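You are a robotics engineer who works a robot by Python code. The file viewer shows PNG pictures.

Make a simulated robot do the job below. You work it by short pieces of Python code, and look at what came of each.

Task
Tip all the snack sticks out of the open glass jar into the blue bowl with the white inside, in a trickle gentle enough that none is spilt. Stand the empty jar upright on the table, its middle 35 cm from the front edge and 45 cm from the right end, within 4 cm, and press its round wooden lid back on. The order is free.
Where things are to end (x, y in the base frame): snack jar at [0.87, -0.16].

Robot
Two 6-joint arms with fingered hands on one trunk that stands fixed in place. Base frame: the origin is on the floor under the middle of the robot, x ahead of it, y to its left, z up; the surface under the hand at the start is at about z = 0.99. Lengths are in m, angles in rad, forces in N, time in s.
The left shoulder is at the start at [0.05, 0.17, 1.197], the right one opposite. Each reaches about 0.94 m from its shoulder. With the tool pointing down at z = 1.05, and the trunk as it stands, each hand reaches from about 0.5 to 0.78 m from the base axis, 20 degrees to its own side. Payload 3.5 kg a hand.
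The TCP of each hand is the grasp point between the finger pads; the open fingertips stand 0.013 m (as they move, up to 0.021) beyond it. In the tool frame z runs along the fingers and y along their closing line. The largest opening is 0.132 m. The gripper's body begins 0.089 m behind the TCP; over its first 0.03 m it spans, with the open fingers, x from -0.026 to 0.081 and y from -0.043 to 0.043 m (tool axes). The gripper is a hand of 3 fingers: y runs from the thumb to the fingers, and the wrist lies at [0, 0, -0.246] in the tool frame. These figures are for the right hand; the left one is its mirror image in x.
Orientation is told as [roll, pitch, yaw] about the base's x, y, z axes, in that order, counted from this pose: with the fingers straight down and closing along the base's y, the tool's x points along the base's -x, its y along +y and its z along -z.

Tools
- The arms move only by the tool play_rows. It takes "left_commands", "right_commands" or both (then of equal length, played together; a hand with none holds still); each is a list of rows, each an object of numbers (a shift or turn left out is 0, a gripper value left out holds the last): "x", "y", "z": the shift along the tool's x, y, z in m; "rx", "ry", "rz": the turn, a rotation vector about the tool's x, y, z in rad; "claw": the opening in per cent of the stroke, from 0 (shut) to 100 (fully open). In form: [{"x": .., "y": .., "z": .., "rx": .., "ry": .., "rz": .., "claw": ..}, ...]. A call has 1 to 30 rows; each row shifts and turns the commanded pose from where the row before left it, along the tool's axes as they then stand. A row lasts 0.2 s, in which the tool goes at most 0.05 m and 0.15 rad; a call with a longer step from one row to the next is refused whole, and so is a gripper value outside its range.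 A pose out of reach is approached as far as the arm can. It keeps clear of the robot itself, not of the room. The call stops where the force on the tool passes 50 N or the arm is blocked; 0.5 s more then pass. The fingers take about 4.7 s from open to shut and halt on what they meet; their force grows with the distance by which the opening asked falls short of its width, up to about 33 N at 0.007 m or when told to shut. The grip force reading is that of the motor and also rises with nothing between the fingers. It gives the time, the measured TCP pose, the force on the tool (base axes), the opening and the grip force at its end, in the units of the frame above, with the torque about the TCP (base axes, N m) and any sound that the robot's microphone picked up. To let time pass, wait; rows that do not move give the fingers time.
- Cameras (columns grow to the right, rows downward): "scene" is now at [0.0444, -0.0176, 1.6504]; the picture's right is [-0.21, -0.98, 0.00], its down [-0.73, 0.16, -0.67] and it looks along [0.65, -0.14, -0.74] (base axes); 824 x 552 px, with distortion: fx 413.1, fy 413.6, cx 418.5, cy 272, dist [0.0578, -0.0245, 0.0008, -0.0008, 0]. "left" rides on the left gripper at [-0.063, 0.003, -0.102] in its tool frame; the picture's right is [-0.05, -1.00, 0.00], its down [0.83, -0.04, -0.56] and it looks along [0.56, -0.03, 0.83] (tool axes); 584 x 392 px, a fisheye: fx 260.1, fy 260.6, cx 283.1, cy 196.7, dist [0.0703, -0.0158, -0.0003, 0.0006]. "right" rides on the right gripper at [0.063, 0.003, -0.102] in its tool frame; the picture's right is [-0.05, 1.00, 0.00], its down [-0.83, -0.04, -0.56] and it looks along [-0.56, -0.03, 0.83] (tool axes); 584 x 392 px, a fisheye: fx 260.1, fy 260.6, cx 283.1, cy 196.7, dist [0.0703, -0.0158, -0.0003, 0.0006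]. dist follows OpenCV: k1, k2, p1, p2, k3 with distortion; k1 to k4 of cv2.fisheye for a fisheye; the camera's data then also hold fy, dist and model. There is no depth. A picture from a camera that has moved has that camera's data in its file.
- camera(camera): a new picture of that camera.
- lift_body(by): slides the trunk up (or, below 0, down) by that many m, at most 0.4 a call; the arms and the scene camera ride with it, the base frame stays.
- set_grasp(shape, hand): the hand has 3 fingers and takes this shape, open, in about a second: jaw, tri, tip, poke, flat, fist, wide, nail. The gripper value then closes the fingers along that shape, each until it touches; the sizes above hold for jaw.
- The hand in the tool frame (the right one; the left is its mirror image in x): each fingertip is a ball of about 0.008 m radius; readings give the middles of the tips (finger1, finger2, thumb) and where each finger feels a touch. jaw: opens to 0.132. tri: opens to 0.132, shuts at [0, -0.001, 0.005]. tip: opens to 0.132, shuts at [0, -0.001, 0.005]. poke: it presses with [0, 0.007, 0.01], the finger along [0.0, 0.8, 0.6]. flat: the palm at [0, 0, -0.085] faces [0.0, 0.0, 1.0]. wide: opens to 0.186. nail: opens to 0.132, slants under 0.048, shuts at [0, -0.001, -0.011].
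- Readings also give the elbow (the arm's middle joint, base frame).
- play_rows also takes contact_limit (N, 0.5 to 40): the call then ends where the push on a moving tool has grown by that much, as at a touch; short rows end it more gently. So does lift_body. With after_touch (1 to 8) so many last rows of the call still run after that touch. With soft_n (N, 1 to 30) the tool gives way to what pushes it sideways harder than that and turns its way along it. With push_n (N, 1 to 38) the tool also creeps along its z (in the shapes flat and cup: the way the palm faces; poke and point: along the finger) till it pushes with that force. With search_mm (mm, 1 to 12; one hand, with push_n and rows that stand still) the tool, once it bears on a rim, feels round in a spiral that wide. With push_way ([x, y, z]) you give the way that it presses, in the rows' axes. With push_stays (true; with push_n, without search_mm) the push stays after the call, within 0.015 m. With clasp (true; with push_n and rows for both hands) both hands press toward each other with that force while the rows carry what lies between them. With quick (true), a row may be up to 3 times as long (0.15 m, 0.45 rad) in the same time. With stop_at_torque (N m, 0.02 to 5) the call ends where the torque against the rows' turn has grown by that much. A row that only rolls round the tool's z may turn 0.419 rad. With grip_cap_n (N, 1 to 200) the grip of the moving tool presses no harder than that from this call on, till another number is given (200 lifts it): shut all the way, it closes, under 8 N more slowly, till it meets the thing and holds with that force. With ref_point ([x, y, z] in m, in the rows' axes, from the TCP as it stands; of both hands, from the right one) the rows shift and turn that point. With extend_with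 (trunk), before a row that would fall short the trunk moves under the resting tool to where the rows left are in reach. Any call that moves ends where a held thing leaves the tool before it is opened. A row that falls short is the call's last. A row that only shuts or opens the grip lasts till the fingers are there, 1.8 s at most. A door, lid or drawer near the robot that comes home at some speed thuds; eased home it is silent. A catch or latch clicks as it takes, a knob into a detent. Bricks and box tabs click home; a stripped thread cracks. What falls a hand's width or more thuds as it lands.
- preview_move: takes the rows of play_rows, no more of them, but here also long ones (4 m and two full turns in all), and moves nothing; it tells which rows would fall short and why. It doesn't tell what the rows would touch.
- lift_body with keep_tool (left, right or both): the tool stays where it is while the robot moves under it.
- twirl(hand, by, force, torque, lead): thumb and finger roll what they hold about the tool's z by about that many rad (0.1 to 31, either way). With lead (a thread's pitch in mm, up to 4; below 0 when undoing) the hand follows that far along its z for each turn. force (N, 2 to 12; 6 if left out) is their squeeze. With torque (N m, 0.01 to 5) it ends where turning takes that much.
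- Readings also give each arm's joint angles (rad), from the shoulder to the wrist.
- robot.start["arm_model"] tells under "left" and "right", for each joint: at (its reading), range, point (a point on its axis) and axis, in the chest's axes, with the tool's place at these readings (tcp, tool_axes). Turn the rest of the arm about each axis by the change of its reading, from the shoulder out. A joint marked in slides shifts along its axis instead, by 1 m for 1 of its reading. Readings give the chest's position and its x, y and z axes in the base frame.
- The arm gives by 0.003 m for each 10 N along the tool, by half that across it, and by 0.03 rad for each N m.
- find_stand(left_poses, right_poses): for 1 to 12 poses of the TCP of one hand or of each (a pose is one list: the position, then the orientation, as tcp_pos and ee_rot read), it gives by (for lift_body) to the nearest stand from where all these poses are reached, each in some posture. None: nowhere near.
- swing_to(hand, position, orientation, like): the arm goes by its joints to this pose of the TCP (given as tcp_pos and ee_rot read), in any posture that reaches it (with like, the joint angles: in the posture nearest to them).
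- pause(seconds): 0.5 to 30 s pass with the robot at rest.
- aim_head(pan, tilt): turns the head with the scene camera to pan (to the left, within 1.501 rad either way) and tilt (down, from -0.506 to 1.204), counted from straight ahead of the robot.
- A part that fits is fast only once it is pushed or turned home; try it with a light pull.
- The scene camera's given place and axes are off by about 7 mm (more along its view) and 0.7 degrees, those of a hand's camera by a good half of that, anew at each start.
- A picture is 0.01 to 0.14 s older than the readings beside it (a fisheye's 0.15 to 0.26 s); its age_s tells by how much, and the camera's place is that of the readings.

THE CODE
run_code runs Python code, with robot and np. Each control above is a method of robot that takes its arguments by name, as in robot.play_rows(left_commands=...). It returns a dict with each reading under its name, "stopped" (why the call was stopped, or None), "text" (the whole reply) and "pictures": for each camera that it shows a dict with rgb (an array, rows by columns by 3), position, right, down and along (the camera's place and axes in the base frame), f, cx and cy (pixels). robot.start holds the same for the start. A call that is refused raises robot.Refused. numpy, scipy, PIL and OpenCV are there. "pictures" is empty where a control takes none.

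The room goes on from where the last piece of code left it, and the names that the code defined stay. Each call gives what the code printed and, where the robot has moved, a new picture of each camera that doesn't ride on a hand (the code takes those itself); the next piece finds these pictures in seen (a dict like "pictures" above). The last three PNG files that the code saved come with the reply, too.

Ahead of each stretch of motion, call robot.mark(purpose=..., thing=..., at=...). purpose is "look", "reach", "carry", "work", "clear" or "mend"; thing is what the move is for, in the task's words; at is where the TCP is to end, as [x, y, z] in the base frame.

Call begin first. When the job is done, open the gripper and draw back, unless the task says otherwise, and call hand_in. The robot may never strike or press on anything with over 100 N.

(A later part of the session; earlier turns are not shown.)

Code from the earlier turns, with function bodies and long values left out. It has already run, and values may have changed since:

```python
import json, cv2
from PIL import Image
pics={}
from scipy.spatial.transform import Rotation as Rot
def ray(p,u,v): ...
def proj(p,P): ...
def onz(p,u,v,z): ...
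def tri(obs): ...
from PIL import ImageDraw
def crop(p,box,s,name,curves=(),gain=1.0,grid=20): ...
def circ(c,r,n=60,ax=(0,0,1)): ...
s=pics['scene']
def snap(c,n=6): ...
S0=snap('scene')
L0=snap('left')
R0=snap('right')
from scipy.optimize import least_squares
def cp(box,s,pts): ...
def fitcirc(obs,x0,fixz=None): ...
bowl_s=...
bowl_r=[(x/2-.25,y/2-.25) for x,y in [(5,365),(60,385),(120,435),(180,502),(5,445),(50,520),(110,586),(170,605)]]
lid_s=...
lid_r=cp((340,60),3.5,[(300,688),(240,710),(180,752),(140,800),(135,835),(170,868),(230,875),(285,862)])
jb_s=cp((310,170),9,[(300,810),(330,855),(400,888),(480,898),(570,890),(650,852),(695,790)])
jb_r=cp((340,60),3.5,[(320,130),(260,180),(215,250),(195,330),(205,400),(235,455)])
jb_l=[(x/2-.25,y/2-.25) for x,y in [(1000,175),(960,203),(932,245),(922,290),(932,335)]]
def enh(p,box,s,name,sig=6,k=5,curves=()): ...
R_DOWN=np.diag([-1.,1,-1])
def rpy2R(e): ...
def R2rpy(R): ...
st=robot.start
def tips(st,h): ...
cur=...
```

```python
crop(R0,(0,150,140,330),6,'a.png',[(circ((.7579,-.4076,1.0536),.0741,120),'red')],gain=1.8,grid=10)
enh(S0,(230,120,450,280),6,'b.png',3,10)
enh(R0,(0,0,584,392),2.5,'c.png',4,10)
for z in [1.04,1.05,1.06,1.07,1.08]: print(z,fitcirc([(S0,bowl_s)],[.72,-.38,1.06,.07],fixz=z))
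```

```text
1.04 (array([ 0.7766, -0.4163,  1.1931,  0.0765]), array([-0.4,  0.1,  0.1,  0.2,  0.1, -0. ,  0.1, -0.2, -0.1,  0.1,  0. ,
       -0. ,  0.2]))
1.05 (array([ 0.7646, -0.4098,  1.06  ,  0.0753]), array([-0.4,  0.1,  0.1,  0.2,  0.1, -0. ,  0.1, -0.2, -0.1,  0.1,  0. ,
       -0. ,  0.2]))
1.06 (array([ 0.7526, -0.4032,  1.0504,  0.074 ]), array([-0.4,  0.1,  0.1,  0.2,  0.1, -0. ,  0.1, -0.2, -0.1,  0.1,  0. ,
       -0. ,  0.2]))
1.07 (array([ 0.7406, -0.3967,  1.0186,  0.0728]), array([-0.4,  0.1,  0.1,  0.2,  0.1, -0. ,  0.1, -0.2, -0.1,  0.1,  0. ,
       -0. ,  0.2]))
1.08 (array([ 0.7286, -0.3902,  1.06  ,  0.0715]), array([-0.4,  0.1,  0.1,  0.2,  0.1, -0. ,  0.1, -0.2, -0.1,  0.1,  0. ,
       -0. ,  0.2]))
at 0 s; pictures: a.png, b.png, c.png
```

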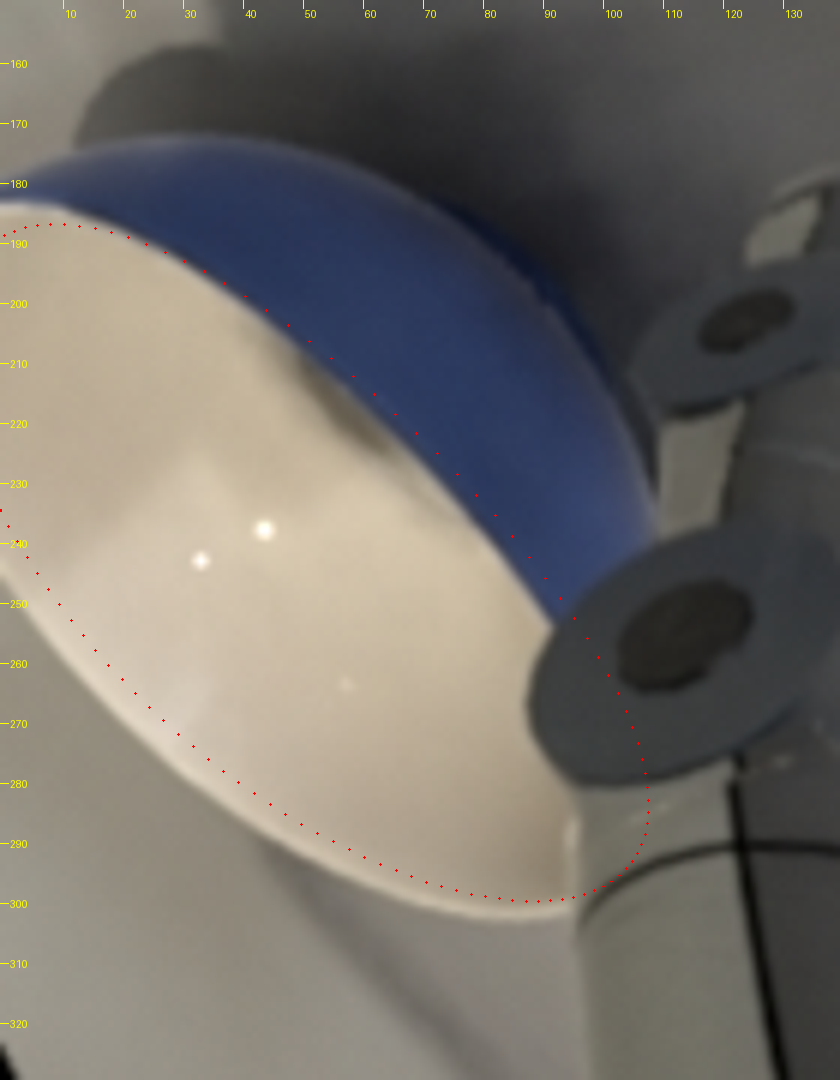

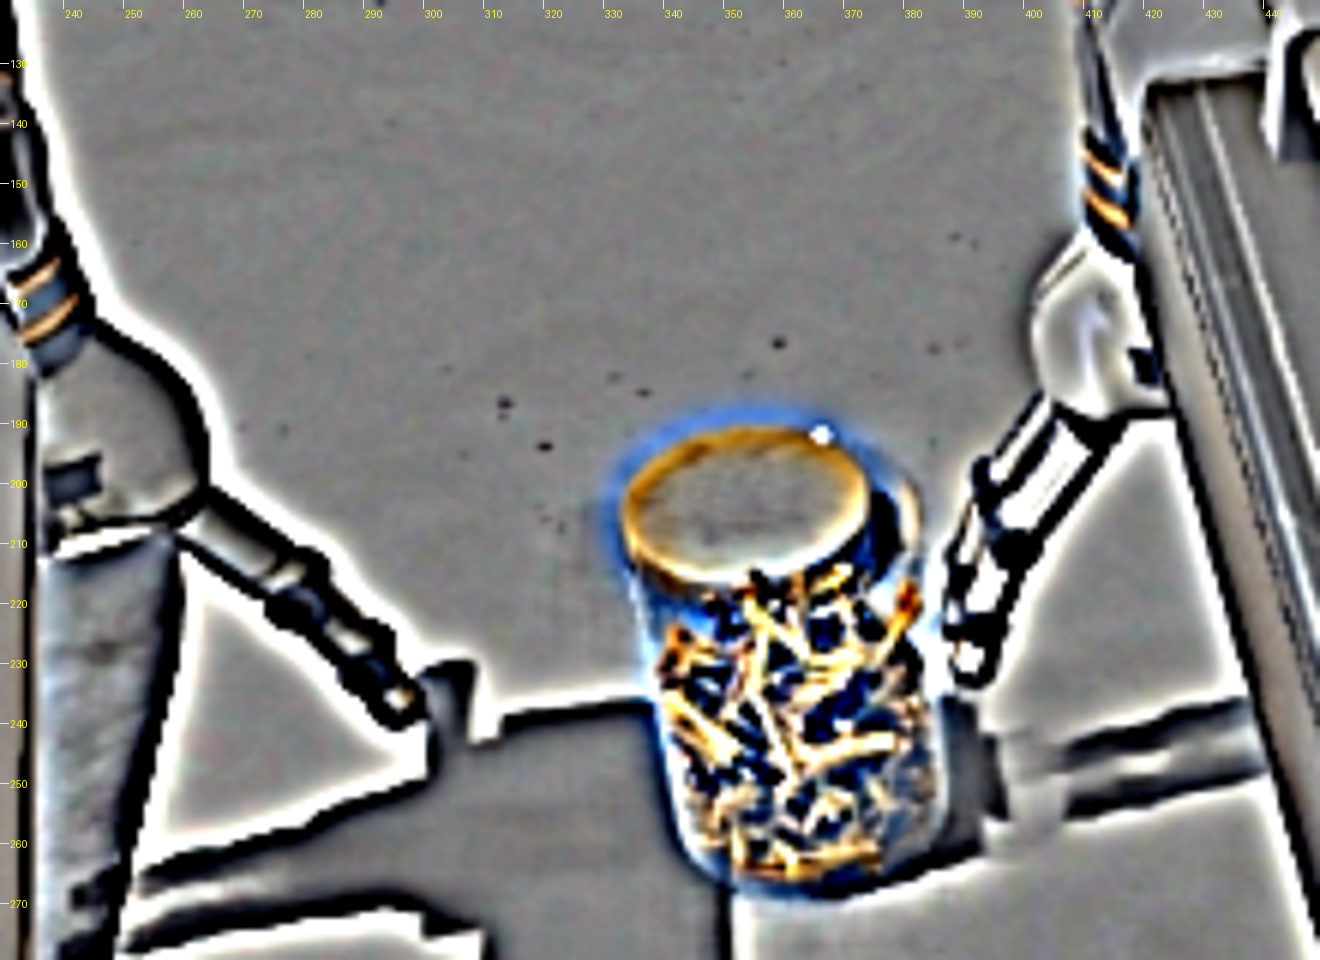

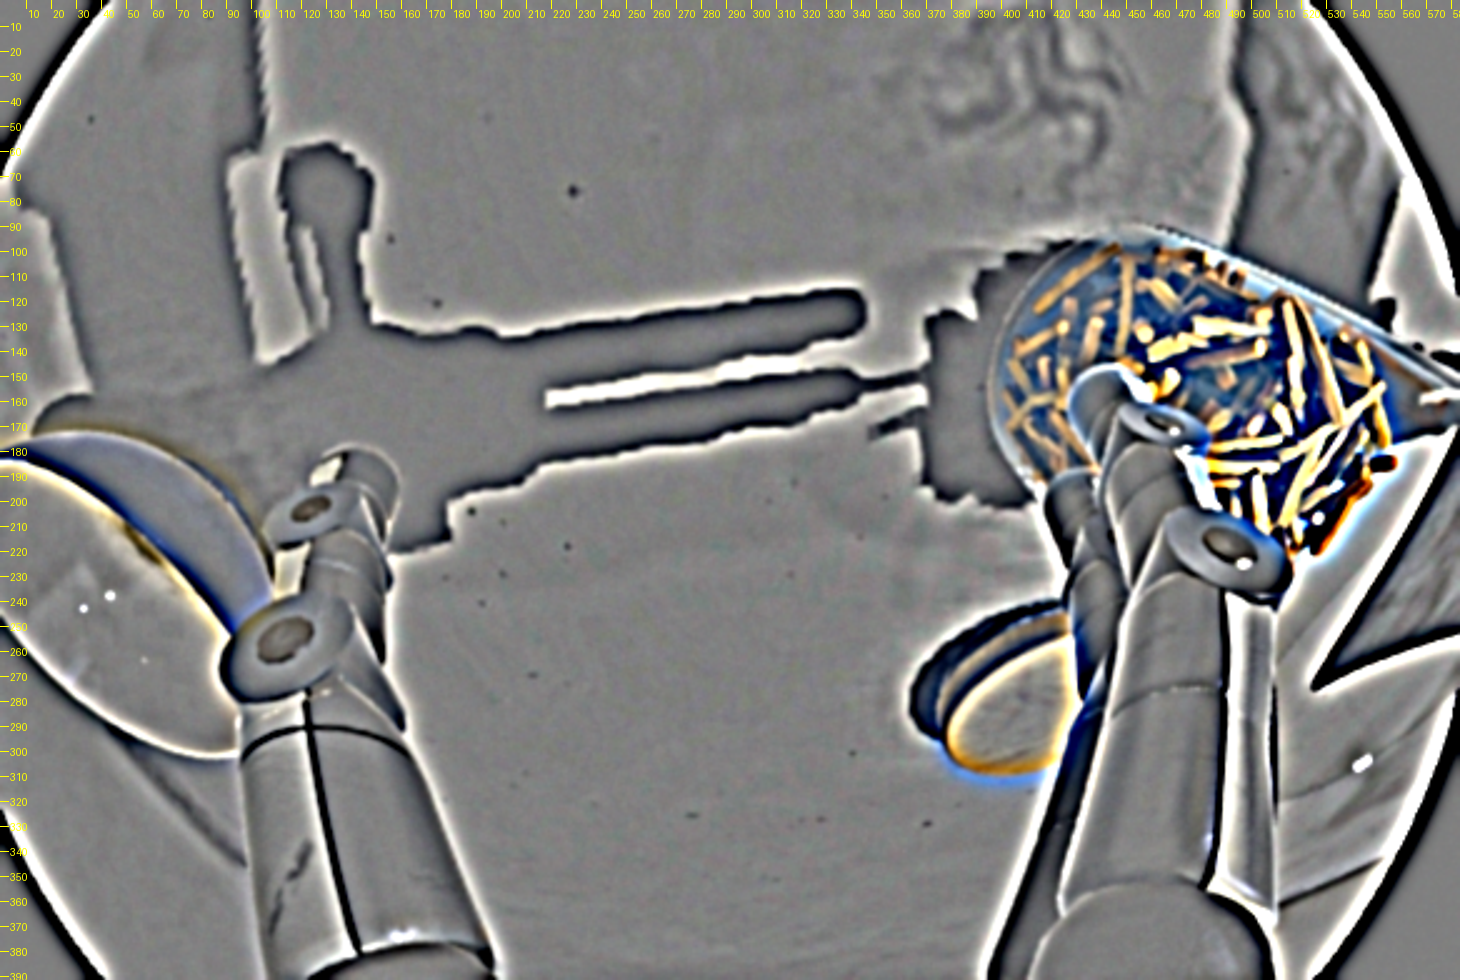

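```python
print(tri([(S0,260,208.5),(R0,524.5,275)]))
print(tri([(S0,384.7,177.5),(R0,370.3,329)]))
for uv in [(370.3,329),(340.5,300.5),(229,76),(276,325.5),(226.5,218),(328,327)]:
    P=onz(R0,*uv,.99);print(uv,P,proj(S0,P))
for uv in [(280,262),(200,259),(400,263.5)]: print('edge',onz(L0,*uv,.99))
bowl_r=cp((0,150),6,[(30,203),(130,228),(260,316),(400,450),(500,560),(550,622),(20,600),(100,695),(200,795),(300,862),(420,908),(520,921)])
print(fitcirc([(S0,bowl_s),(R0,bowl_r)],[.75,-.40,1.06,.07]))
for z in [1.04,1.05,1.06,1.07]: print(z,fitcirc([(R0,bowl_r)],[.75,-.4,1.06,.07],fixz=z))
enh(S0,(370,150,560,330),6,'b.png',3,10)
```

```text
(array([0.90211427, 0.19339012, 1.00130235]), [np.float64(0.003129754387824001), np.float64(0.0031297543878236246)])
(array([ 0.83755011, -0.10558253,  1.08090009]), [np.float64(0.007398843231364345), np.float64(0.0073988432313644974)])
(370.3, 329) [ 1.00489245 -0.05033994  0.99      ] [[356.17647793 174.95495057]]
(340.5, 300.5) [ 0.91382589 -0.10838458  0.99      ] [[382.58825114 192.61452809]]
(229, 76) [ 0.6429579  -0.20784749  0.99      ] [[446.17175043 261.22027417]]
(276, 325.5) [ 0.97315791 -0.19667894  0.99      ] [[411.48098524 175.20045335]]
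(226.5, 218) [ 0.76954252 -0.22955712  0.99      ] [[441.63599355 222.42424901]]
(328, 327) [ 0.98492524 -0.11967196  0.99      ] [[382.68466983 176.1494145 ]]
edge [0.52650277 0.16496262 0.99      ]
edge [0.52385361 0.25632642 0.99      ]
edge [0.52500139 0.02048075 0.99      ]
(array([ 0.7481, -0.3998,  1.064 ,  0.0743]), array([-1. , -0.3, -0.2, -0. , -0. , -0.1,  0.1, -0.2, -0.1, -0. , -0.2,
       -0.3, -0.2, -0.4,  1.1,  0.5, -0.6, -0.3,  0.3, -0.9, -0.8,  0.8,
        1.2,  0.5,  0.1]))
1.04 (array([ 0.7745, -0.4472,  1.06  ,  0.0899]), array([-0.4,  1.1,  0.4, -0.7, -0.5,  0.1, -1. , -0.9,  0.7,  1.1,  0.3,
       -0.2]))
1.05 (array([ 0.7637, -0.4274,  1.06  ,  0.0835]), array([-0.4,  1.1,  0.4, -0.7, -0.5,  0.1, -1. , -0.9,  0.7,  1.1,  0.3,
       -0.2]))
1.06 (array([ 0.7528, -0.4077,  1.101 ,  0.0772]), array([-0.4,  1.1,  0.4, -0.7, -0.5,  0.1, -1. , -0.9,  0.7,  1.1,  0.3,
       -0.2]))
1.07 (array([ 0.7419, -0.3879,  1.0811,  0.0708]), array([-0.4,  1.1,  0.4, -0.7, -0.5,  0.1, -1. , -0.9,  0.7,  1.1,  0.3,
       -0.2]))
at 0 s; pictures: b.png
```

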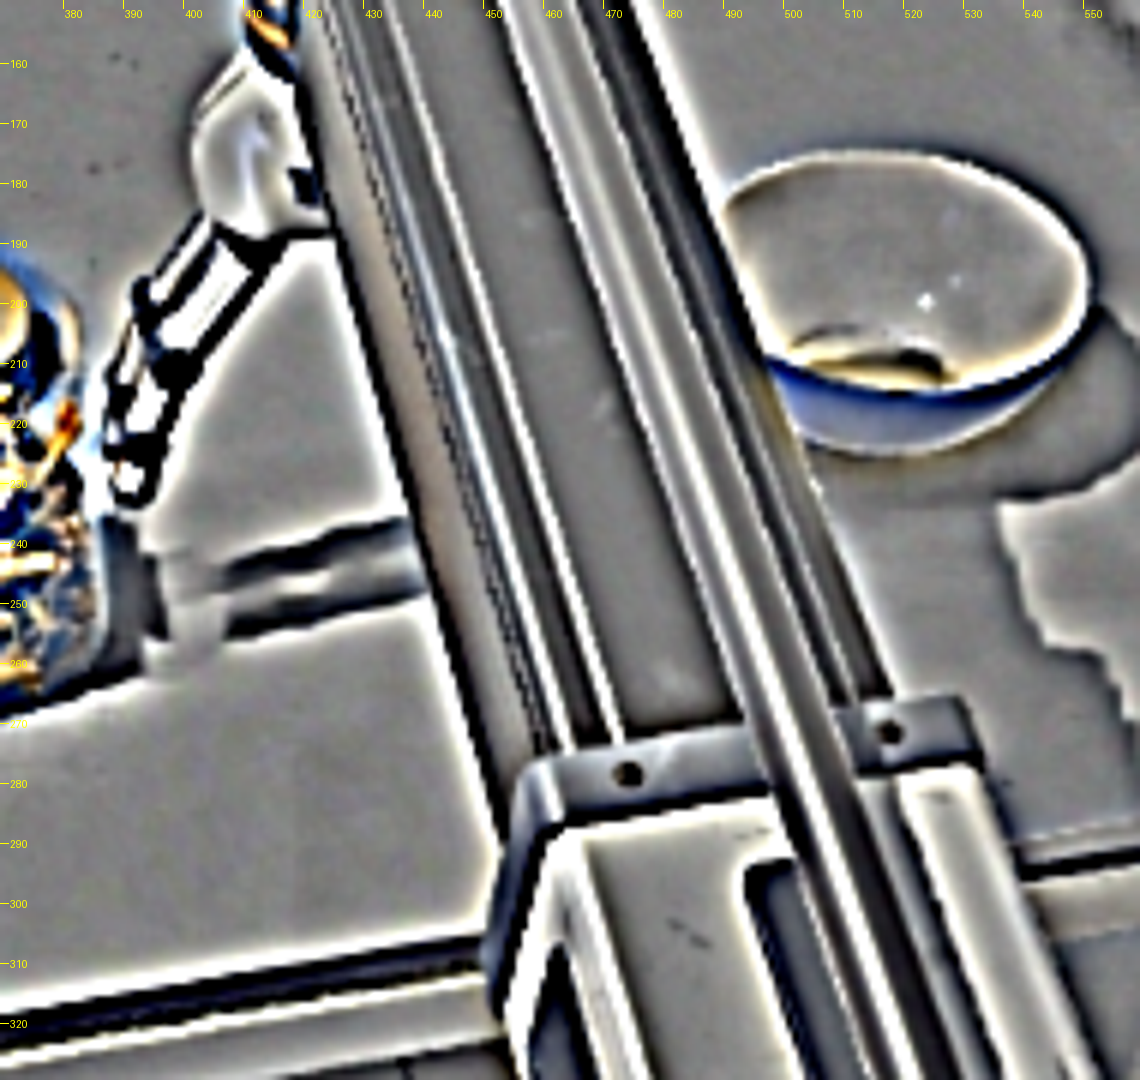

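```python
for a,b in [((358.7,176.7),(370.3,329)),((384.7,193.2),(340.5,300.5)),((384.7,177.5),(328,327))]: print(tri([(S0,*a),(R0,*b)]))
np.set_printoptions(precision=4,suppress=True,linewidth=160)
D=np.deg2rad
def Rz(a): return Rot.from_euler('z',a).as_matrix()
def Ry(a): return Rot.from_euler('y',a).as_matrix()
def Rx(a): return Rot.from_euler('x',a).as_matrix()
def ori(psi,alpha,theta=0):
    # heading psi, tool alpha below the horizontal, rolled by theta about the heading (degrees)
    return Rz(D(psi))@Rx(D(theta))@Ry(-D(90-alpha))@R_DOWN
AM=robot.start['arm_model']['right']
CH=np.array(robot.start['chest position']);CA=np.array(robot.start['chest axes']).T
def fk(q):
    R=np.eye(3);t=np.zeros(3)
    for i in range(7):
        d=q[i]-AM['at'][i];ax=np.array(AM['axis'][i]);pt=np.array(AM['point'][i])
        if AM['slides'][i]: Ri=np.eye(3);ti=ax*d
        else: Ri=Rot.from_rotvec(ax*d).as_matrix();ti=pt-Ri@pt
        t=t+R@ti;R=R@Ri
    return CH+CA@(R@np.array(AM['tcp'])+t),CA@R@np.array(AM['tool_axes']).T
def ik(p,R,q0):
    idx=[0,1,3,4,5,6]
    def res(x):
        q=np.zeros(7);q[idx]=x;pp,RR=fk(q)
        return np.r_[pp-p,0.3*Rot.from_matrix(RR@R.T).as_rotvec()]
    r=least_squares(res,np.array(q0)[idx],method='lm');q=np.zeros(7);q[idx]=r.x;return q
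last=robot.start
def pose(r=None):
    r=r or last; return np.array(r['right_tcp_pos']),rpy2R(r['right_ee_rot'])
print(fk(last['right_joint angles']),pose())
from scipy.interpolate import CubicSpline,PchipInterpolator
def smooth(keys,n,ease=True,ts=None):
    keys=np.array(keys,float)
    ts=np.linspace(0,1,len(keys)) if ts is None else np.array(ts,float)
    f=PchipInterpolator(ts,keys,axis=0)
    u=np.arange(1,n+1)/n
    if ease: u=0.35*u+0.65*(3*u**2-2*u**3)
    return f(u)
def torows(p,R,poses,claws=None):
    rows=[]
    for i,(pn,Rn) in enumerate(poses):
        t=R.T@(pn-p);r=Rot.from_matrix(R.T@Rn).as_rotvec()
        row=dict(zip(['x','y','z','rx','ry','rz'],map(float,np.r_[t,r])))
        if claws is not None and claws[i] is not None: row['claw']=float(claws[i])
        rows.append(row);p,R=pn,Rn
    return rows
def show(r):
    for k in r:
        if k in('pictures','text') or k.startswith('left') or k.startswith('chest a') or k.startswith('head'): continue
        print(k,r[k],end=' | ')
    print()
def chk(poses,q=None,every=1):
    q=np.array(last['right_joint angles']) if q is None else q
    for i,(p,R) in enumerate(poses):
        q=ik(p,R,q)
        if i%every==0 or i==len(poses)-1: print(i,p,q.round(2),'wrist',(p-.246*R[:,2]).round(3))
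    return q
JAR=np.array([.697,-.034]);TZ=.993
# hand sample points (tool frame) with radii, open jaw
def handpts(half=.074):
    P=[]
    for x,s in[(.012,1),(-.012,1),(0,-1)]:
        for u in np.linspace(0,1,8): P.append([x,s*(.034+(half-.034)*u),-.085+.09*u,.012-.004*u])
    for x in(-.016,.016):
        for y in(-.034,0,.034):
            for z in(-.097,-.125): P.append([x,y,z,.012])
    P.append([.063,0,-.104,.022])
    for z in(-.15,-.18,-.21,-.246):P.append([0,0,z,.042])
    return np.array(P)
def clear_cyl(p,R,c,r,z0,z1,half=.074):
    H=handpts(half);W=p+H[:,:3]@R.T
    dr=np.hypot(*(W[:,:2]-c).T)-r;dz=np.maximum(W[:,2]-z1,z0-W[:,2])
    d=np.where((dr>0)&(dz>0),np.hypot(dr,dz),np.maximum(dr,dz))-H[:,3]
    return d.min()
def lowest(p,R,half=.074):
    H=handpts(half);W=p+H[:,:3]@R.T;return (W[:,2]-H[:,3]).min()
PSI=58;AL=22
hd=np.array([np.cos(D(PSI)),np.sin(D(PSI))])
pre=JAR-0.085*hd
K=smooth([[.6842,-.1691,1.078,0,90],[.668,-.172,1.078,26,62],[.648,-.140,1.07,50,34],[*pre,1.064,PSI,AL]],16)
poses=[(k[:3],ori(k[3],k[4])) for k in K]
q=chk(poses)
print([round(clear_cyl(p,R,JAR,.05,TZ,1.128),3) for p,R in [pose()]+poses])
print([round(lowest(p,R),3) for p,R in poses])
rows=torows(*pose(),poses)
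print(max(np.linalg.norm([r['rx'],r['ry'],r['rz']]) for r in rows))
print(robot.preview_move(right_commands=rows)['text'])
BOWL=np.array([.748,-.400]);BZ=1.064
def pourpose(psi,th,back,zl,lipj=(0,-.049,.066),al=AL,side=0):
    J=Rz(D(psi))@Rx(D(th));dirn=Rz(D(psi))@np.array([0,-1,0]);fw=Rz(D(psi))@np.array([1,0,0])
    lip=np.r_[BOWL,zl]-back*dirn+side*fw
    return lip-J@np.array(lipj),ori(psi,al,th)
for psi in(-15,10):
    print(psi);chk([pourpose(psi,th,.03,z) for th,z in[(0,1.15),(30,1.13),(60,1.1),(90,1.08),(110,1.075),(130,1.075),(150,1.08)]],q)
```

```text
(array([ 0.98421458, -0.05602679,  0.99917972]), [np.float64(0.0011135568646237868), np.float64(0.0011135568646239678)])
(array([ 0.89633525, -0.11182412,  1.00106659]), [np.float64(0.0003034406561722065), np.float64(0.00030344065617223697)])
(array([ 0.96219964, -0.12242974,  1.00151983]), [np.float64(0.00043611766002630317), np.float64(0.00043611766002645214)])
(array([ 0.6819, -0.17  ,  1.0798]), array([[-1.    , -0.0001,  0.    ],
       [-0.0001,  1.    , -0.0001],
       [-0.    , -0.0001, -1.    ]])) (array([ 0.6842, -0.1691,  1.078 ]), array([[-1.,  0.,  0.],
       [ 0.,  1.,  0.],
       [ 0.,  0., -1.]]))
0 [ 0.6829 -0.1698  1.078 ] [ 0.    1.77  0.    0.22  0.   -1.73 -1.61] wrist [ 0.672 -0.17   1.324]
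1 [ 0.681  -0.1706  1.078 ] [ 0.01  1.78  0.    0.2   0.01 -1.67 -1.68] wrist [ 0.655 -0.173  1.323]
2 [ 0.6785 -0.1713  1.078 ] [ 0.02  1.78  0.    0.18  0.03 -1.6  -1.76] wrist [ 0.634 -0.179  1.32 ]
3 [ 0.6755 -0.1718  1.078 ] [ 0.03  1.78  0.    0.15  0.08 -1.51 -1.86] wrist [ 0.61  -0.189  1.315]
4 [ 0.6719 -0.172   1.078 ] [ 0.06  1.77  0.    0.13  0.15 -1.42 -1.99] wrist [ 0.586 -0.204  1.306]
5 [ 0.6678 -0.172   1.078 ] [ 0.1   1.76  0.    0.11  0.26 -1.34 -2.14] wrist [ 0.563 -0.224  1.295]
6 [ 0.6623 -0.1685  1.0771] [ 0.15  1.73  0.    0.08  0.42 -1.27 -2.33] wrist [ 0.542 -0.246  1.277]
7 [ 0.6558 -0.1601  1.0749] [ 0.2   1.69  0.    0.07  0.61 -1.22 -2.54] wrist [ 0.526 -0.268  1.254]
8 [ 0.6503 -0.1497  1.0722] [ 0.24  1.64  0.    0.06  0.79 -1.22 -2.73] wrist [ 0.518 -0.286  1.229]
9 [ 0.648  -0.1404  1.0701] [ 0.26  1.6   0.    0.06  0.92 -1.23 -2.86] wrist [ 0.517 -0.296  1.208]
10 [ 0.648  -0.1327  1.0685] [ 0.27  1.56  0.    0.07  1.01 -1.24 -2.95] wrist [ 0.519 -0.301  1.193]
11 [ 0.6483 -0.1256  1.0672] [ 0.28  1.54  0.    0.07  1.08 -1.26 -3.01] wrist [ 0.523 -0.304  1.18 ]
12 [ 0.649  -0.1191  1.066 ] [ 0.28  1.52  0.    0.08  1.13 -1.27 -3.06] wrist [ 0.526 -0.305  1.17 ]
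13 [ 0.6499 -0.1135  1.0651] [ 0.27  1.5   0.    0.08  1.17 -1.27 -3.09] wrist [ 0.529 -0.304  1.163]
14 [ 0.651  -0.1091  1.0644] [ 0.27  1.49  0.    0.08  1.18 -1.27 -3.1 ] wrist [ 0.53  -0.302  1.158]
15 [ 0.652  -0.1061  1.064 ] [ 0.26  1.49  0.    0.08  1.19 -1.27 -3.11] wrist [ 0.531 -0.3    1.156]
[np.float64(0.003), np.float64(0.004), np.float64(0.005), np.float64(0.007), np.float64(0.011), np.float64(0.017), np.float64(0.025), np.float64(0.034), np.float64(0.042), np.float64(0.049), np.float64(0.053), np.float64(0.053), np.float64(0.053), np.float64(0.053), np.float64(0.051), np.float64(0.05), np.float64(0.048)]
[np.float64(1.064), np.float64(1.064), np.float64(1.063), np.float64(1.062), np.float64(1.061), np.float64(1.06), np.float64(1.058), np.float64(1.055), np.float64(1.052), np.float64(1.049), np.float64(1.045), np.float64(1.037), np.float64(1.031), np.float64(1.026), np.float64(1.024), np.float64(1.023)]
0.1810899702285428
right hand would fall short: row 13, 14, 15, 16 (row 13: joint 6 at its end (1 is at the shoulder); short by 0.004 m and 0.052 rad; another posture of the arm reaches the last pose; with extend_with the robot looks for a place from which the rows are in reach)
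right fingertips at the last pose, as now bent (base frame): [[0.587, -0.068, 1.053], [0.592, -0.06, 1.076], [0.715, -0.144, 1.065]]
-15
0 [ 0.7684 -0.3237  1.084 ] [ 0.19  1.53  0.    0.09 -0.2  -0.35 -1.35] wrist [ 0.548 -0.265  1.176]
1 [ 0.7753 -0.2982  1.0973] [ 0.23  1.53  0.    0.09  0.49 -0.33 -1.54] wrist [ 0.543 -0.284  1.177]
2 [ 0.7769 -0.2921  1.1094] [ 0.28  1.49  0.    0.09  1.25 -0.37 -1.79] wrist [ 0.536 -0.31   1.156]
3 [ 0.7728 -0.3073  1.129 ] [ 0.34  1.44  0.    0.09  1.83 -0.48 -1.86] wrist [ 0.529 -0.337  1.129]
4 [ 0.7675 -0.3273  1.1436] [ 0.37  1.41  0.    0.1   2.12 -0.55 -1.8 ] wrist [ 0.525 -0.352  1.112]
5 [ 0.7607 -0.3526  1.155 ] [ 0.39  1.38  0.    0.1   2.37 -0.61 -1.69] wrist [ 0.522 -0.362  1.096]
6 [ 0.7533 -0.3801  1.1617] [ 0.39  1.35  0.    0.1   2.6  -0.64 -1.57] wrist [ 0.521 -0.366  1.082]
10
0 [ 0.7343 -0.3222  1.084 ] [ 0.4   1.53  0.    0.08  0.97 -0.65 -2.67] wrist [ 0.51  -0.362  1.176]
1 [ 0.7297 -0.2962  1.0973] [ 0.43  1.53  0.    0.09  1.16 -0.84 -2.33] wrist [ 0.513 -0.381  1.177]
2 [ 0.7286 -0.29    1.1094] [ 0.47  1.49  0.    0.11  1.4  -0.98 -2.03] wrist [ 0.518 -0.408  1.156]
3 [ 0.7313 -0.3055  1.129 ] [ 0.51  1.45  0.    0.13  1.64 -1.08 -1.71] wrist [ 0.523 -0.436  1.129]
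4 [ 0.7349 -0.3259  1.1436] [ 0.53  1.42  0.    0.14  1.79 -1.1  -1.48] wrist [ 0.525 -0.451  1.112]
5 [ 0.7395 -0.3517  1.155 ] [ 0.55  1.39  0.    0.15  1.95 -1.1  -1.25] wrist [ 0.527 -0.461  1.096]
6 [ 0.7444 -0.3797  1.1617] [ 0.55  1.37  0.    0.15  2.09 -1.06 -1.01] wrist [ 0.528 -0.465  1.082]
at 0 s; pictures: scene
```

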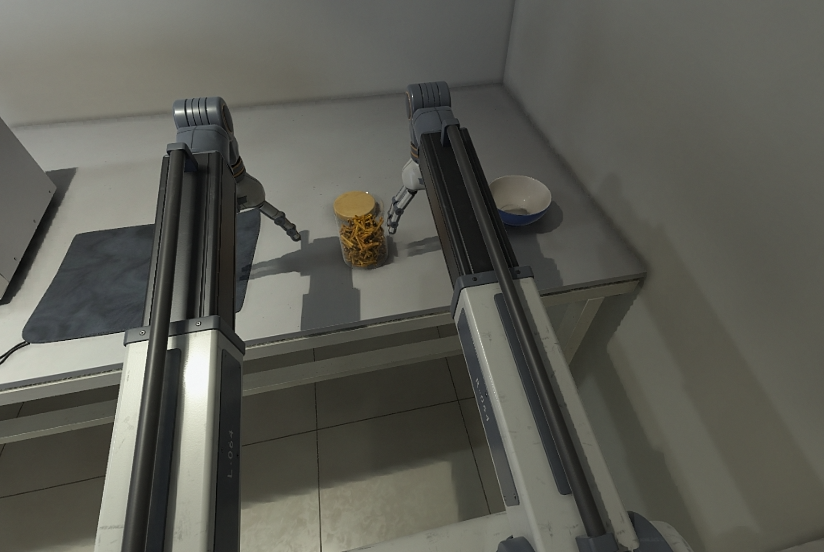

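```python
PSI=42;AL=25;TZ=.996
hd=np.array([np.cos(D(PSI)),np.sin(D(PSI))])
pre=JAR-0.07*hd
K=smooth([[.6842,-.1691,1.078,0,90],[.668,-.170,1.078,20,66],[.648,-.128,1.071,36,41],[*pre,1.064,PSI,AL]],16)
poses=[(k[:3],ori(k[3],k[4])) for k in K]
q=chk(poses+[(np.r_[JAR,1.062],ori(PSI,AL))])
print(np.array([round(clear_cyl(p,R,JAR,.05,TZ,1.128),3) for p,R in [pose()]+poses]))
print(np.array([round(lowest(p,R),3) for p,R in poses]))
rows=torows(*pose(),poses)
print(max(np.linalg.norm([r['rx'],r['ry'],r['rz']]) for r in rows))
print(robot.preview_move(right_commands=rows)['text'])
```

```text
0 [ 0.6829 -0.1693  1.078 ] [-0.    1.77  0.    0.22  0.   -1.74 -1.6 ] wrist [ 0.674 -0.17   1.324]
1 [ 0.681  -0.1696  1.078 ] [ 0.    1.78  0.    0.2   0.01 -1.69 -1.65] wrist [ 0.659 -0.171  1.323]
2 [ 0.6785 -0.1698  1.078 ] [ 0.01  1.78  0.    0.18  0.02 -1.62 -1.72] wrist [ 0.641 -0.175  1.321]
3 [ 0.6755 -0.1699  1.078 ] [ 0.02  1.78  0.    0.16  0.05 -1.55 -1.79] wrist [ 0.619 -0.182  1.317]
4 [ 0.6719 -0.17    1.078 ] [ 0.04  1.78  0.    0.14  0.1  -1.47 -1.88] wrist [ 0.596 -0.192  1.311]
5 [ 0.6678 -0.17    1.078 ] [ 0.07  1.77  0.    0.11  0.17 -1.38 -1.99] wrist [ 0.573 -0.205  1.302]
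6 [ 0.6625 -0.1654  1.0772] [ 0.1   1.75  0.    0.09  0.27 -1.29 -2.11] wrist [ 0.549 -0.217  1.289]
7 [ 0.6564 -0.1546  1.0754] [ 0.12  1.73  0.    0.07  0.39 -1.2  -2.24] wrist [ 0.527 -0.227  1.272]
8 [ 0.6511 -0.141   1.0731] [ 0.14  1.69  0.    0.05  0.52 -1.13 -2.38] wrist [ 0.509 -0.233  1.252]
9 [ 0.6481 -0.1285  1.0711] [ 0.15  1.65  0.    0.03  0.64 -1.07 -2.49] wrist [ 0.498 -0.237  1.233]
10 [ 0.6469 -0.1181  1.0695] [ 0.16  1.62  0.    0.03  0.75 -1.02 -2.59] wrist [ 0.492 -0.239  1.217]
11 [ 0.6461 -0.1082  1.068 ] [ 0.16  1.58  0.    0.02  0.85 -0.99 -2.68] wrist [ 0.487 -0.239  1.202]
12 [ 0.6455 -0.0992  1.0666] [ 0.16  1.56  0.    0.02  0.93 -0.97 -2.75] wrist [ 0.484 -0.238  1.19 ]
13 [ 0.6451 -0.0914  1.0655] [ 0.15  1.53  0.    0.02  0.99 -0.95 -2.81] wrist [ 0.482 -0.236  1.18 ]
14 [ 0.645  -0.0852  1.0646] [ 0.15  1.52  0.    0.02  1.04 -0.93 -2.85] wrist [ 0.48  -0.233  1.173]
15 [ 0.645  -0.0808  1.064 ] [ 0.14  1.51  0.    0.01  1.07 -0.92 -2.87] wrist [ 0.479 -0.23   1.168]
16 [ 0.697 -0.034  1.062] [ 0.03  1.51  0.    0.06  1.02 -0.82 -2.8 ] wrist [ 0.531 -0.183  1.166]
[0.003 0.003 0.004 0.005 0.008 0.012 0.017 0.022 0.024 0.027 0.029 0.031 0.032 0.034 0.035 0.037 0.038]
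[1.065 1.064 1.063 1.062 1.061 1.061 1.059 1.056 1.053 1.051 1.049 1.047 1.042 1.036 1.032 1.029]
0.13961686178926358
every row is in reach
right fingertips at the last pose, as now bent (base frame): [[0.593, -0.027, 1.053], [0.6, -0.02, 1.075], [0.696, -0.135, 1.065]]
at 0 s; pictures: scene
```

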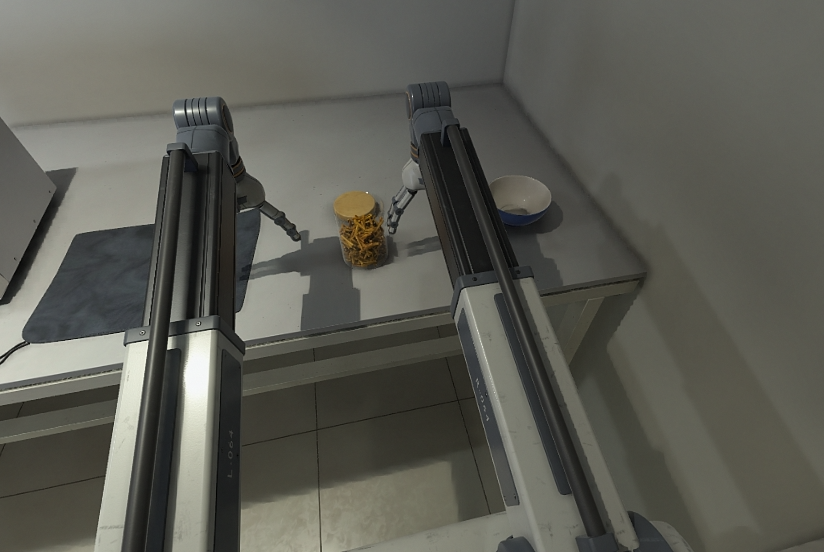

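```python
CMD=list(pose())
def play(poses,claws=None,**kw):
    global last,CMD
    rows=torows(CMD[0],CMD[1],poses,claws)
    r=robot.play_rows(right_commands=rows,**kw);last=r
    CMD=list(pose(r)) if r['stopped'] else list(poses[-1])
    show(r);p,R=pose(r)
    print('err',p-poses[-1][0],Rot.from_matrix(R@poses[-1][1].T).as_rotvec())
    return r
K=smooth([[.6842,-.1691,1.078,0,90],[.666,-.178,1.078,20,66],[.648,-.130,1.071,36,41],[*pre,1.064,PSI,AL]],16)
poses=[(k[:3],ori(k[3],k[4])) for k in K]
robot.mark(purpose='reach',thing='snack jar',at=[*JAR,1.062])
r=play(poses);print(r['text'])
R1=snap('right');S1=snap('scene')
cur=[(circ((*JAR,z),.049,120),c) for z,c in [(.996,'red'),(1.125,'lime')]]
crop(R1,(0,0,584,392),2.5,'a.png',cur,gain=1.5)
crop(S1,(280,150,580,330),5,'b.png',cur,gain=1.4)
```

```text
stopped None | time_s 4.5 | right_tcp_pos [0.643, -0.0816, 1.0655] | right_ee_rot [0.007, -1.134, 0.73] | right_wrist_force [0.0, 0.5, -0.9] | right_ft_torque [-0.01, 0.0, -0.02] | right_width 0.1319 | right_gripper_force 0.1 | right_shape jaw | right_fingertips [[0.0117, 0.0735, 0.0053], [-0.0123, 0.0732, 0.0048], [-0.0005, -0.0753, 0.0039]] | right_joint angles [0.141, 1.51, 0.0, 0.012, 1.066, -0.923, -2.869] | right_elbow [0.3784, -0.2163, 1.1767] | right joints allow a turn about the tool's z of [5.76, 0.0] | trunk travel left (down, up) [-0.682, 0.028] | chest position [0.0012, -0.0, 1.1958] | 
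err [-0.002  -0.0008  0.0015] [0.0019 0.0023 0.0033]
time_s: 4.5
left_tcp_pos: [0.6839, 0.1703, 1.0846]
left_ee_rot: [0.001, 0.001, 0.001]
left_wrist_force: [-0.2, -1.1, -0.2]
left_ft_torque: [-0.05, 0.01, 0.03]
left_width: 0.1319
left_gripper_force: 0.0
left_shape: jaw
left_fingertips: [[-0.0121, 0.0746, 0.0049], [0.0121, 0.0742, 0.0052], [0.0005, -0.075, 0.0045]]
left_joint angles: [0.0, 1.782, 0.0, 0.227, 0.0, -1.784, 1.571]
left_elbow: [0.5864, 0.1673, 1.3131]
right_tcp_pos: [0.643, -0.0816, 1.0655]
right_ee_rot: [0.007, -1.134, 0.73]
right_wrist_force: [0.0, 0.5, -0.9]
right_ft_torque: [-0.01, 0.0, -0.02]
right_width: 0.1319
right_gripper_force: 0.1
right_shape: jaw
right_fingertips: [[0.0117, 0.0735, 0.0053], [-0.0123, 0.0732, 0.0048], [-0.0005, -0.0753, 0.0039]]
right_joint angles: [0.141, 1.51, 0.0, 0.012, 1.066, -0.923, -2.869]
right_elbow: [0.3784, -0.2163, 1.1767]
right joints allow a turn about the tool's z of: [5.76, 0.0]
trunk travel left (down, up): [-0.682, 0.028]
chest position: [0.0012, -0.0, 1.1958]
chest axes: [[1.0, 0.0, -0.001], [0.0, 1.0, 0.0], [0.001, 0.0, 1.0]]
head pan, tilt: [-0.211, 0.838]
at 4 s; pictures: scene, a.png, b.png
```

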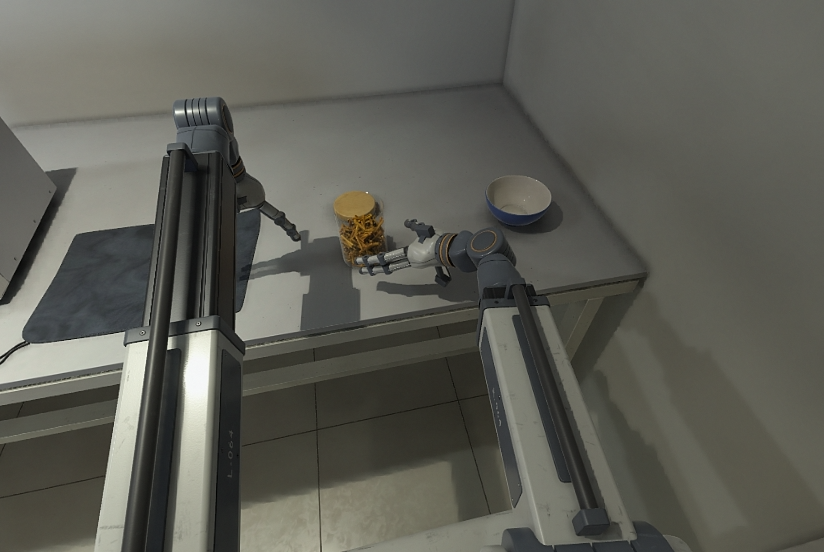

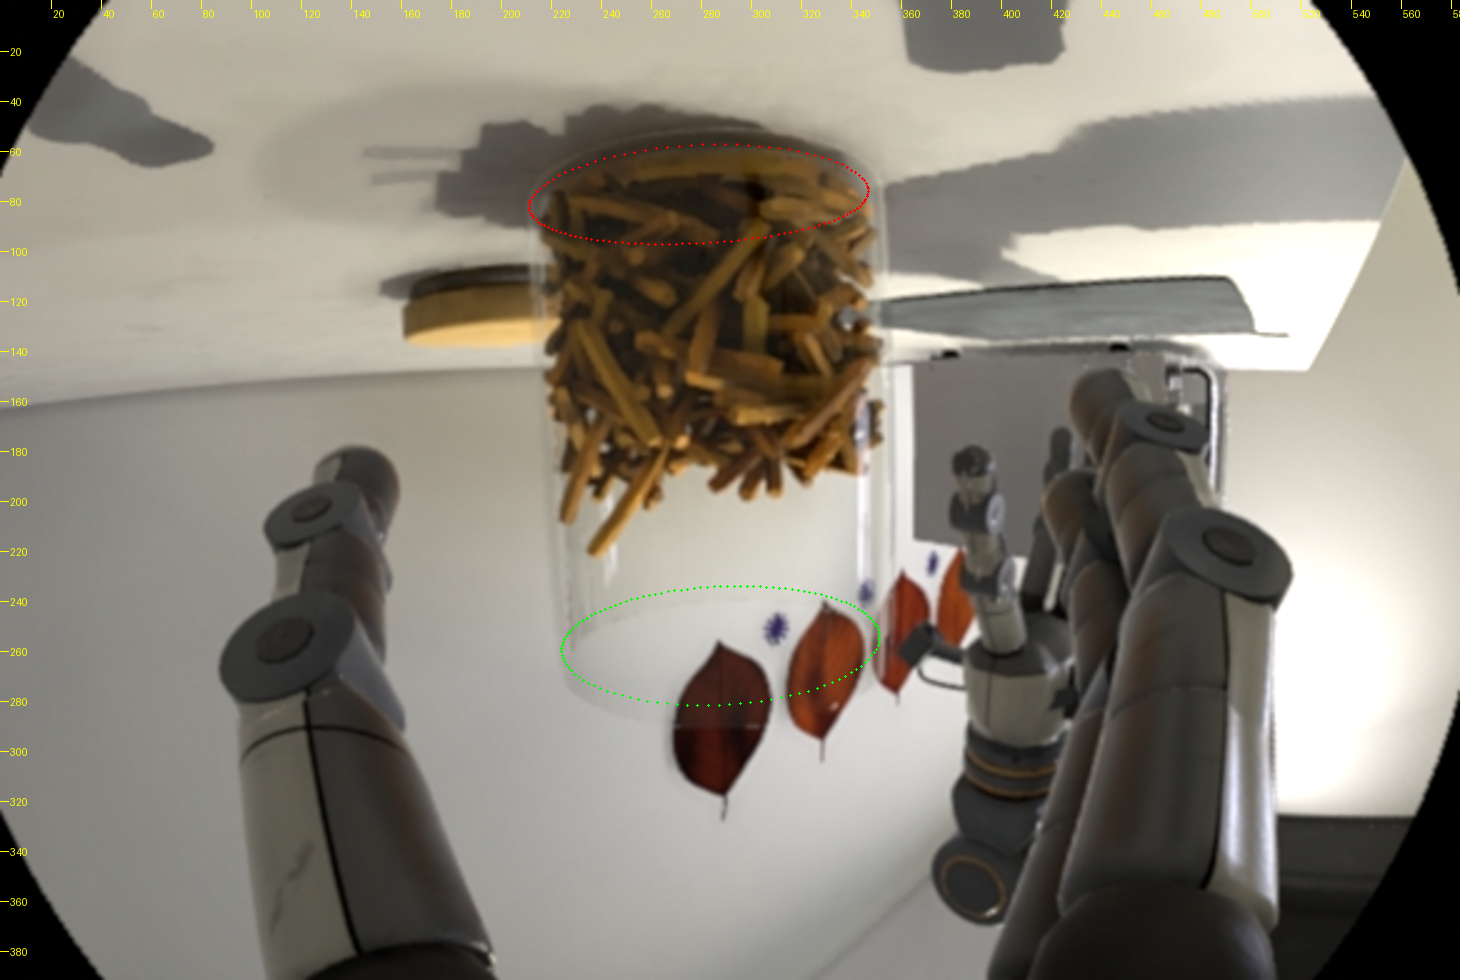

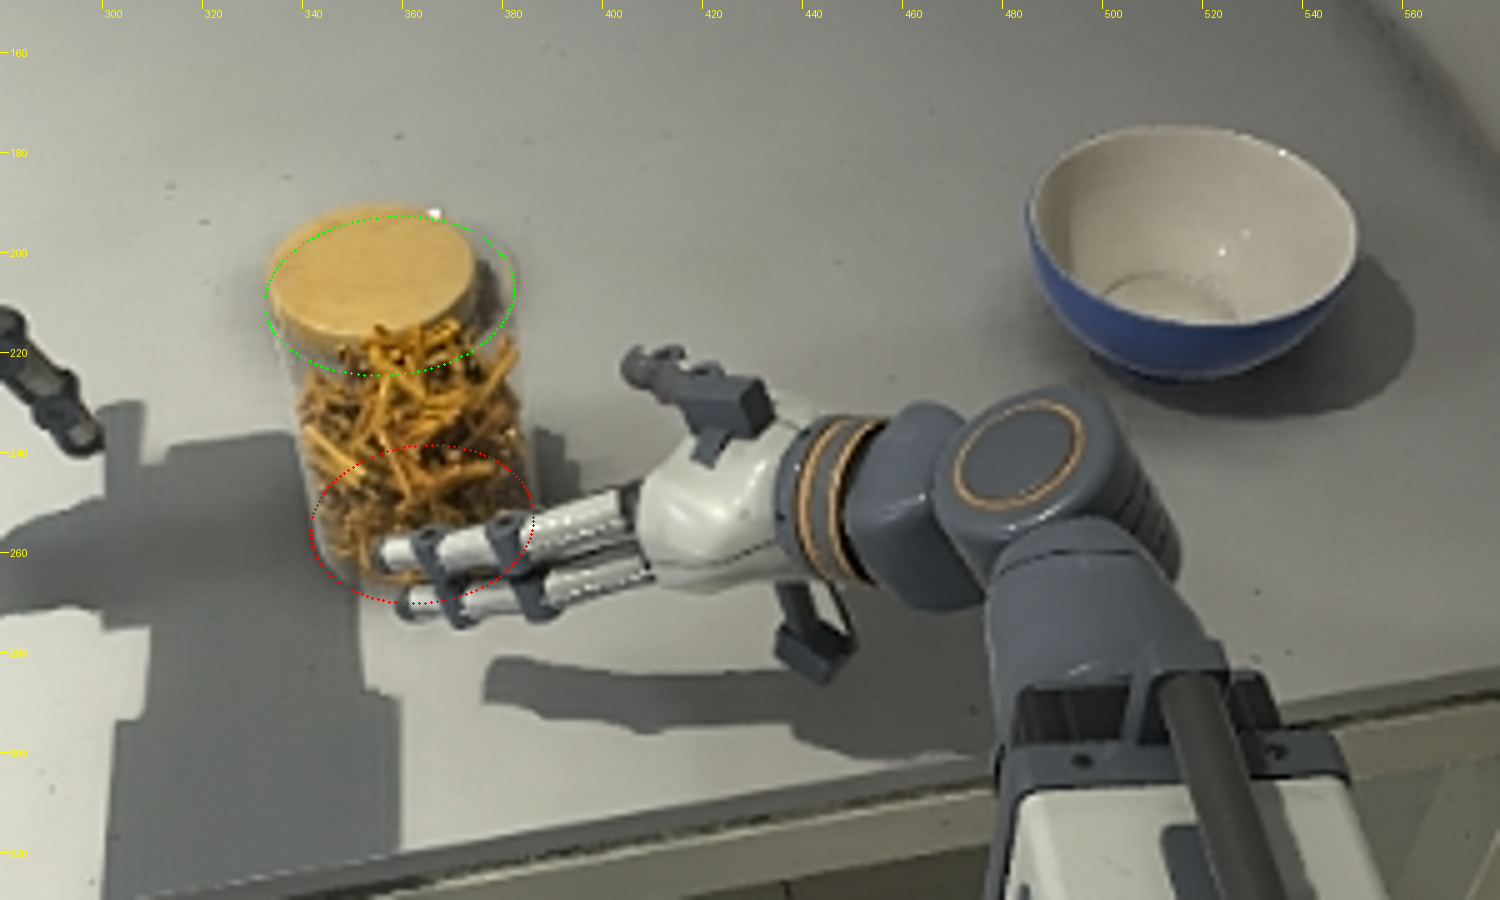

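```python
cur=[(circ((.695,-.0335,z),.05,60),c) for z,c in [(.993,'red'),(1.129,'lime')]]
enh(R1,(190,30,380,310),5,'a.png',4,10,cur)
lc=[(circ((.853,-.032,z),r,90),c) for z,r,c in [(.993,.044,'red'),(1.018,.05,'lime')]]
crop(R1,(140,90,230,150),14,'b.png',lc,gain=1.6,grid=10)
for z in [1.01,1.015,1.02,1.025]: print(z,fitcirc([(S0,lid_s)],[.85,-.03,1.02,.05],fixz=z)[0],fitcirc([(R0,lid_r)],[.85,-.03,1.02,.05],fixz=z)[0])
print(R1['position'])
```

```text
1.01 [ 0.8609 -0.0306  1.02    0.0502] [ 0.8686 -0.0185  1.0206  0.0524]
1.015 [ 0.8546 -0.0305  1.02    0.0498] [ 0.8614 -0.0228  1.02    0.0509]
1.02 [ 0.8482 -0.0304  2.349   0.0494] [ 0.8541 -0.0272  1.02    0.0493]
1.025 [ 0.8418 -0.0303  1.0203  0.0491] [ 0.8469 -0.0316  2.349   0.0478]
[ 0.552  -0.1588  1.0516]
at 4 s; pictures: a.png, b.png
```

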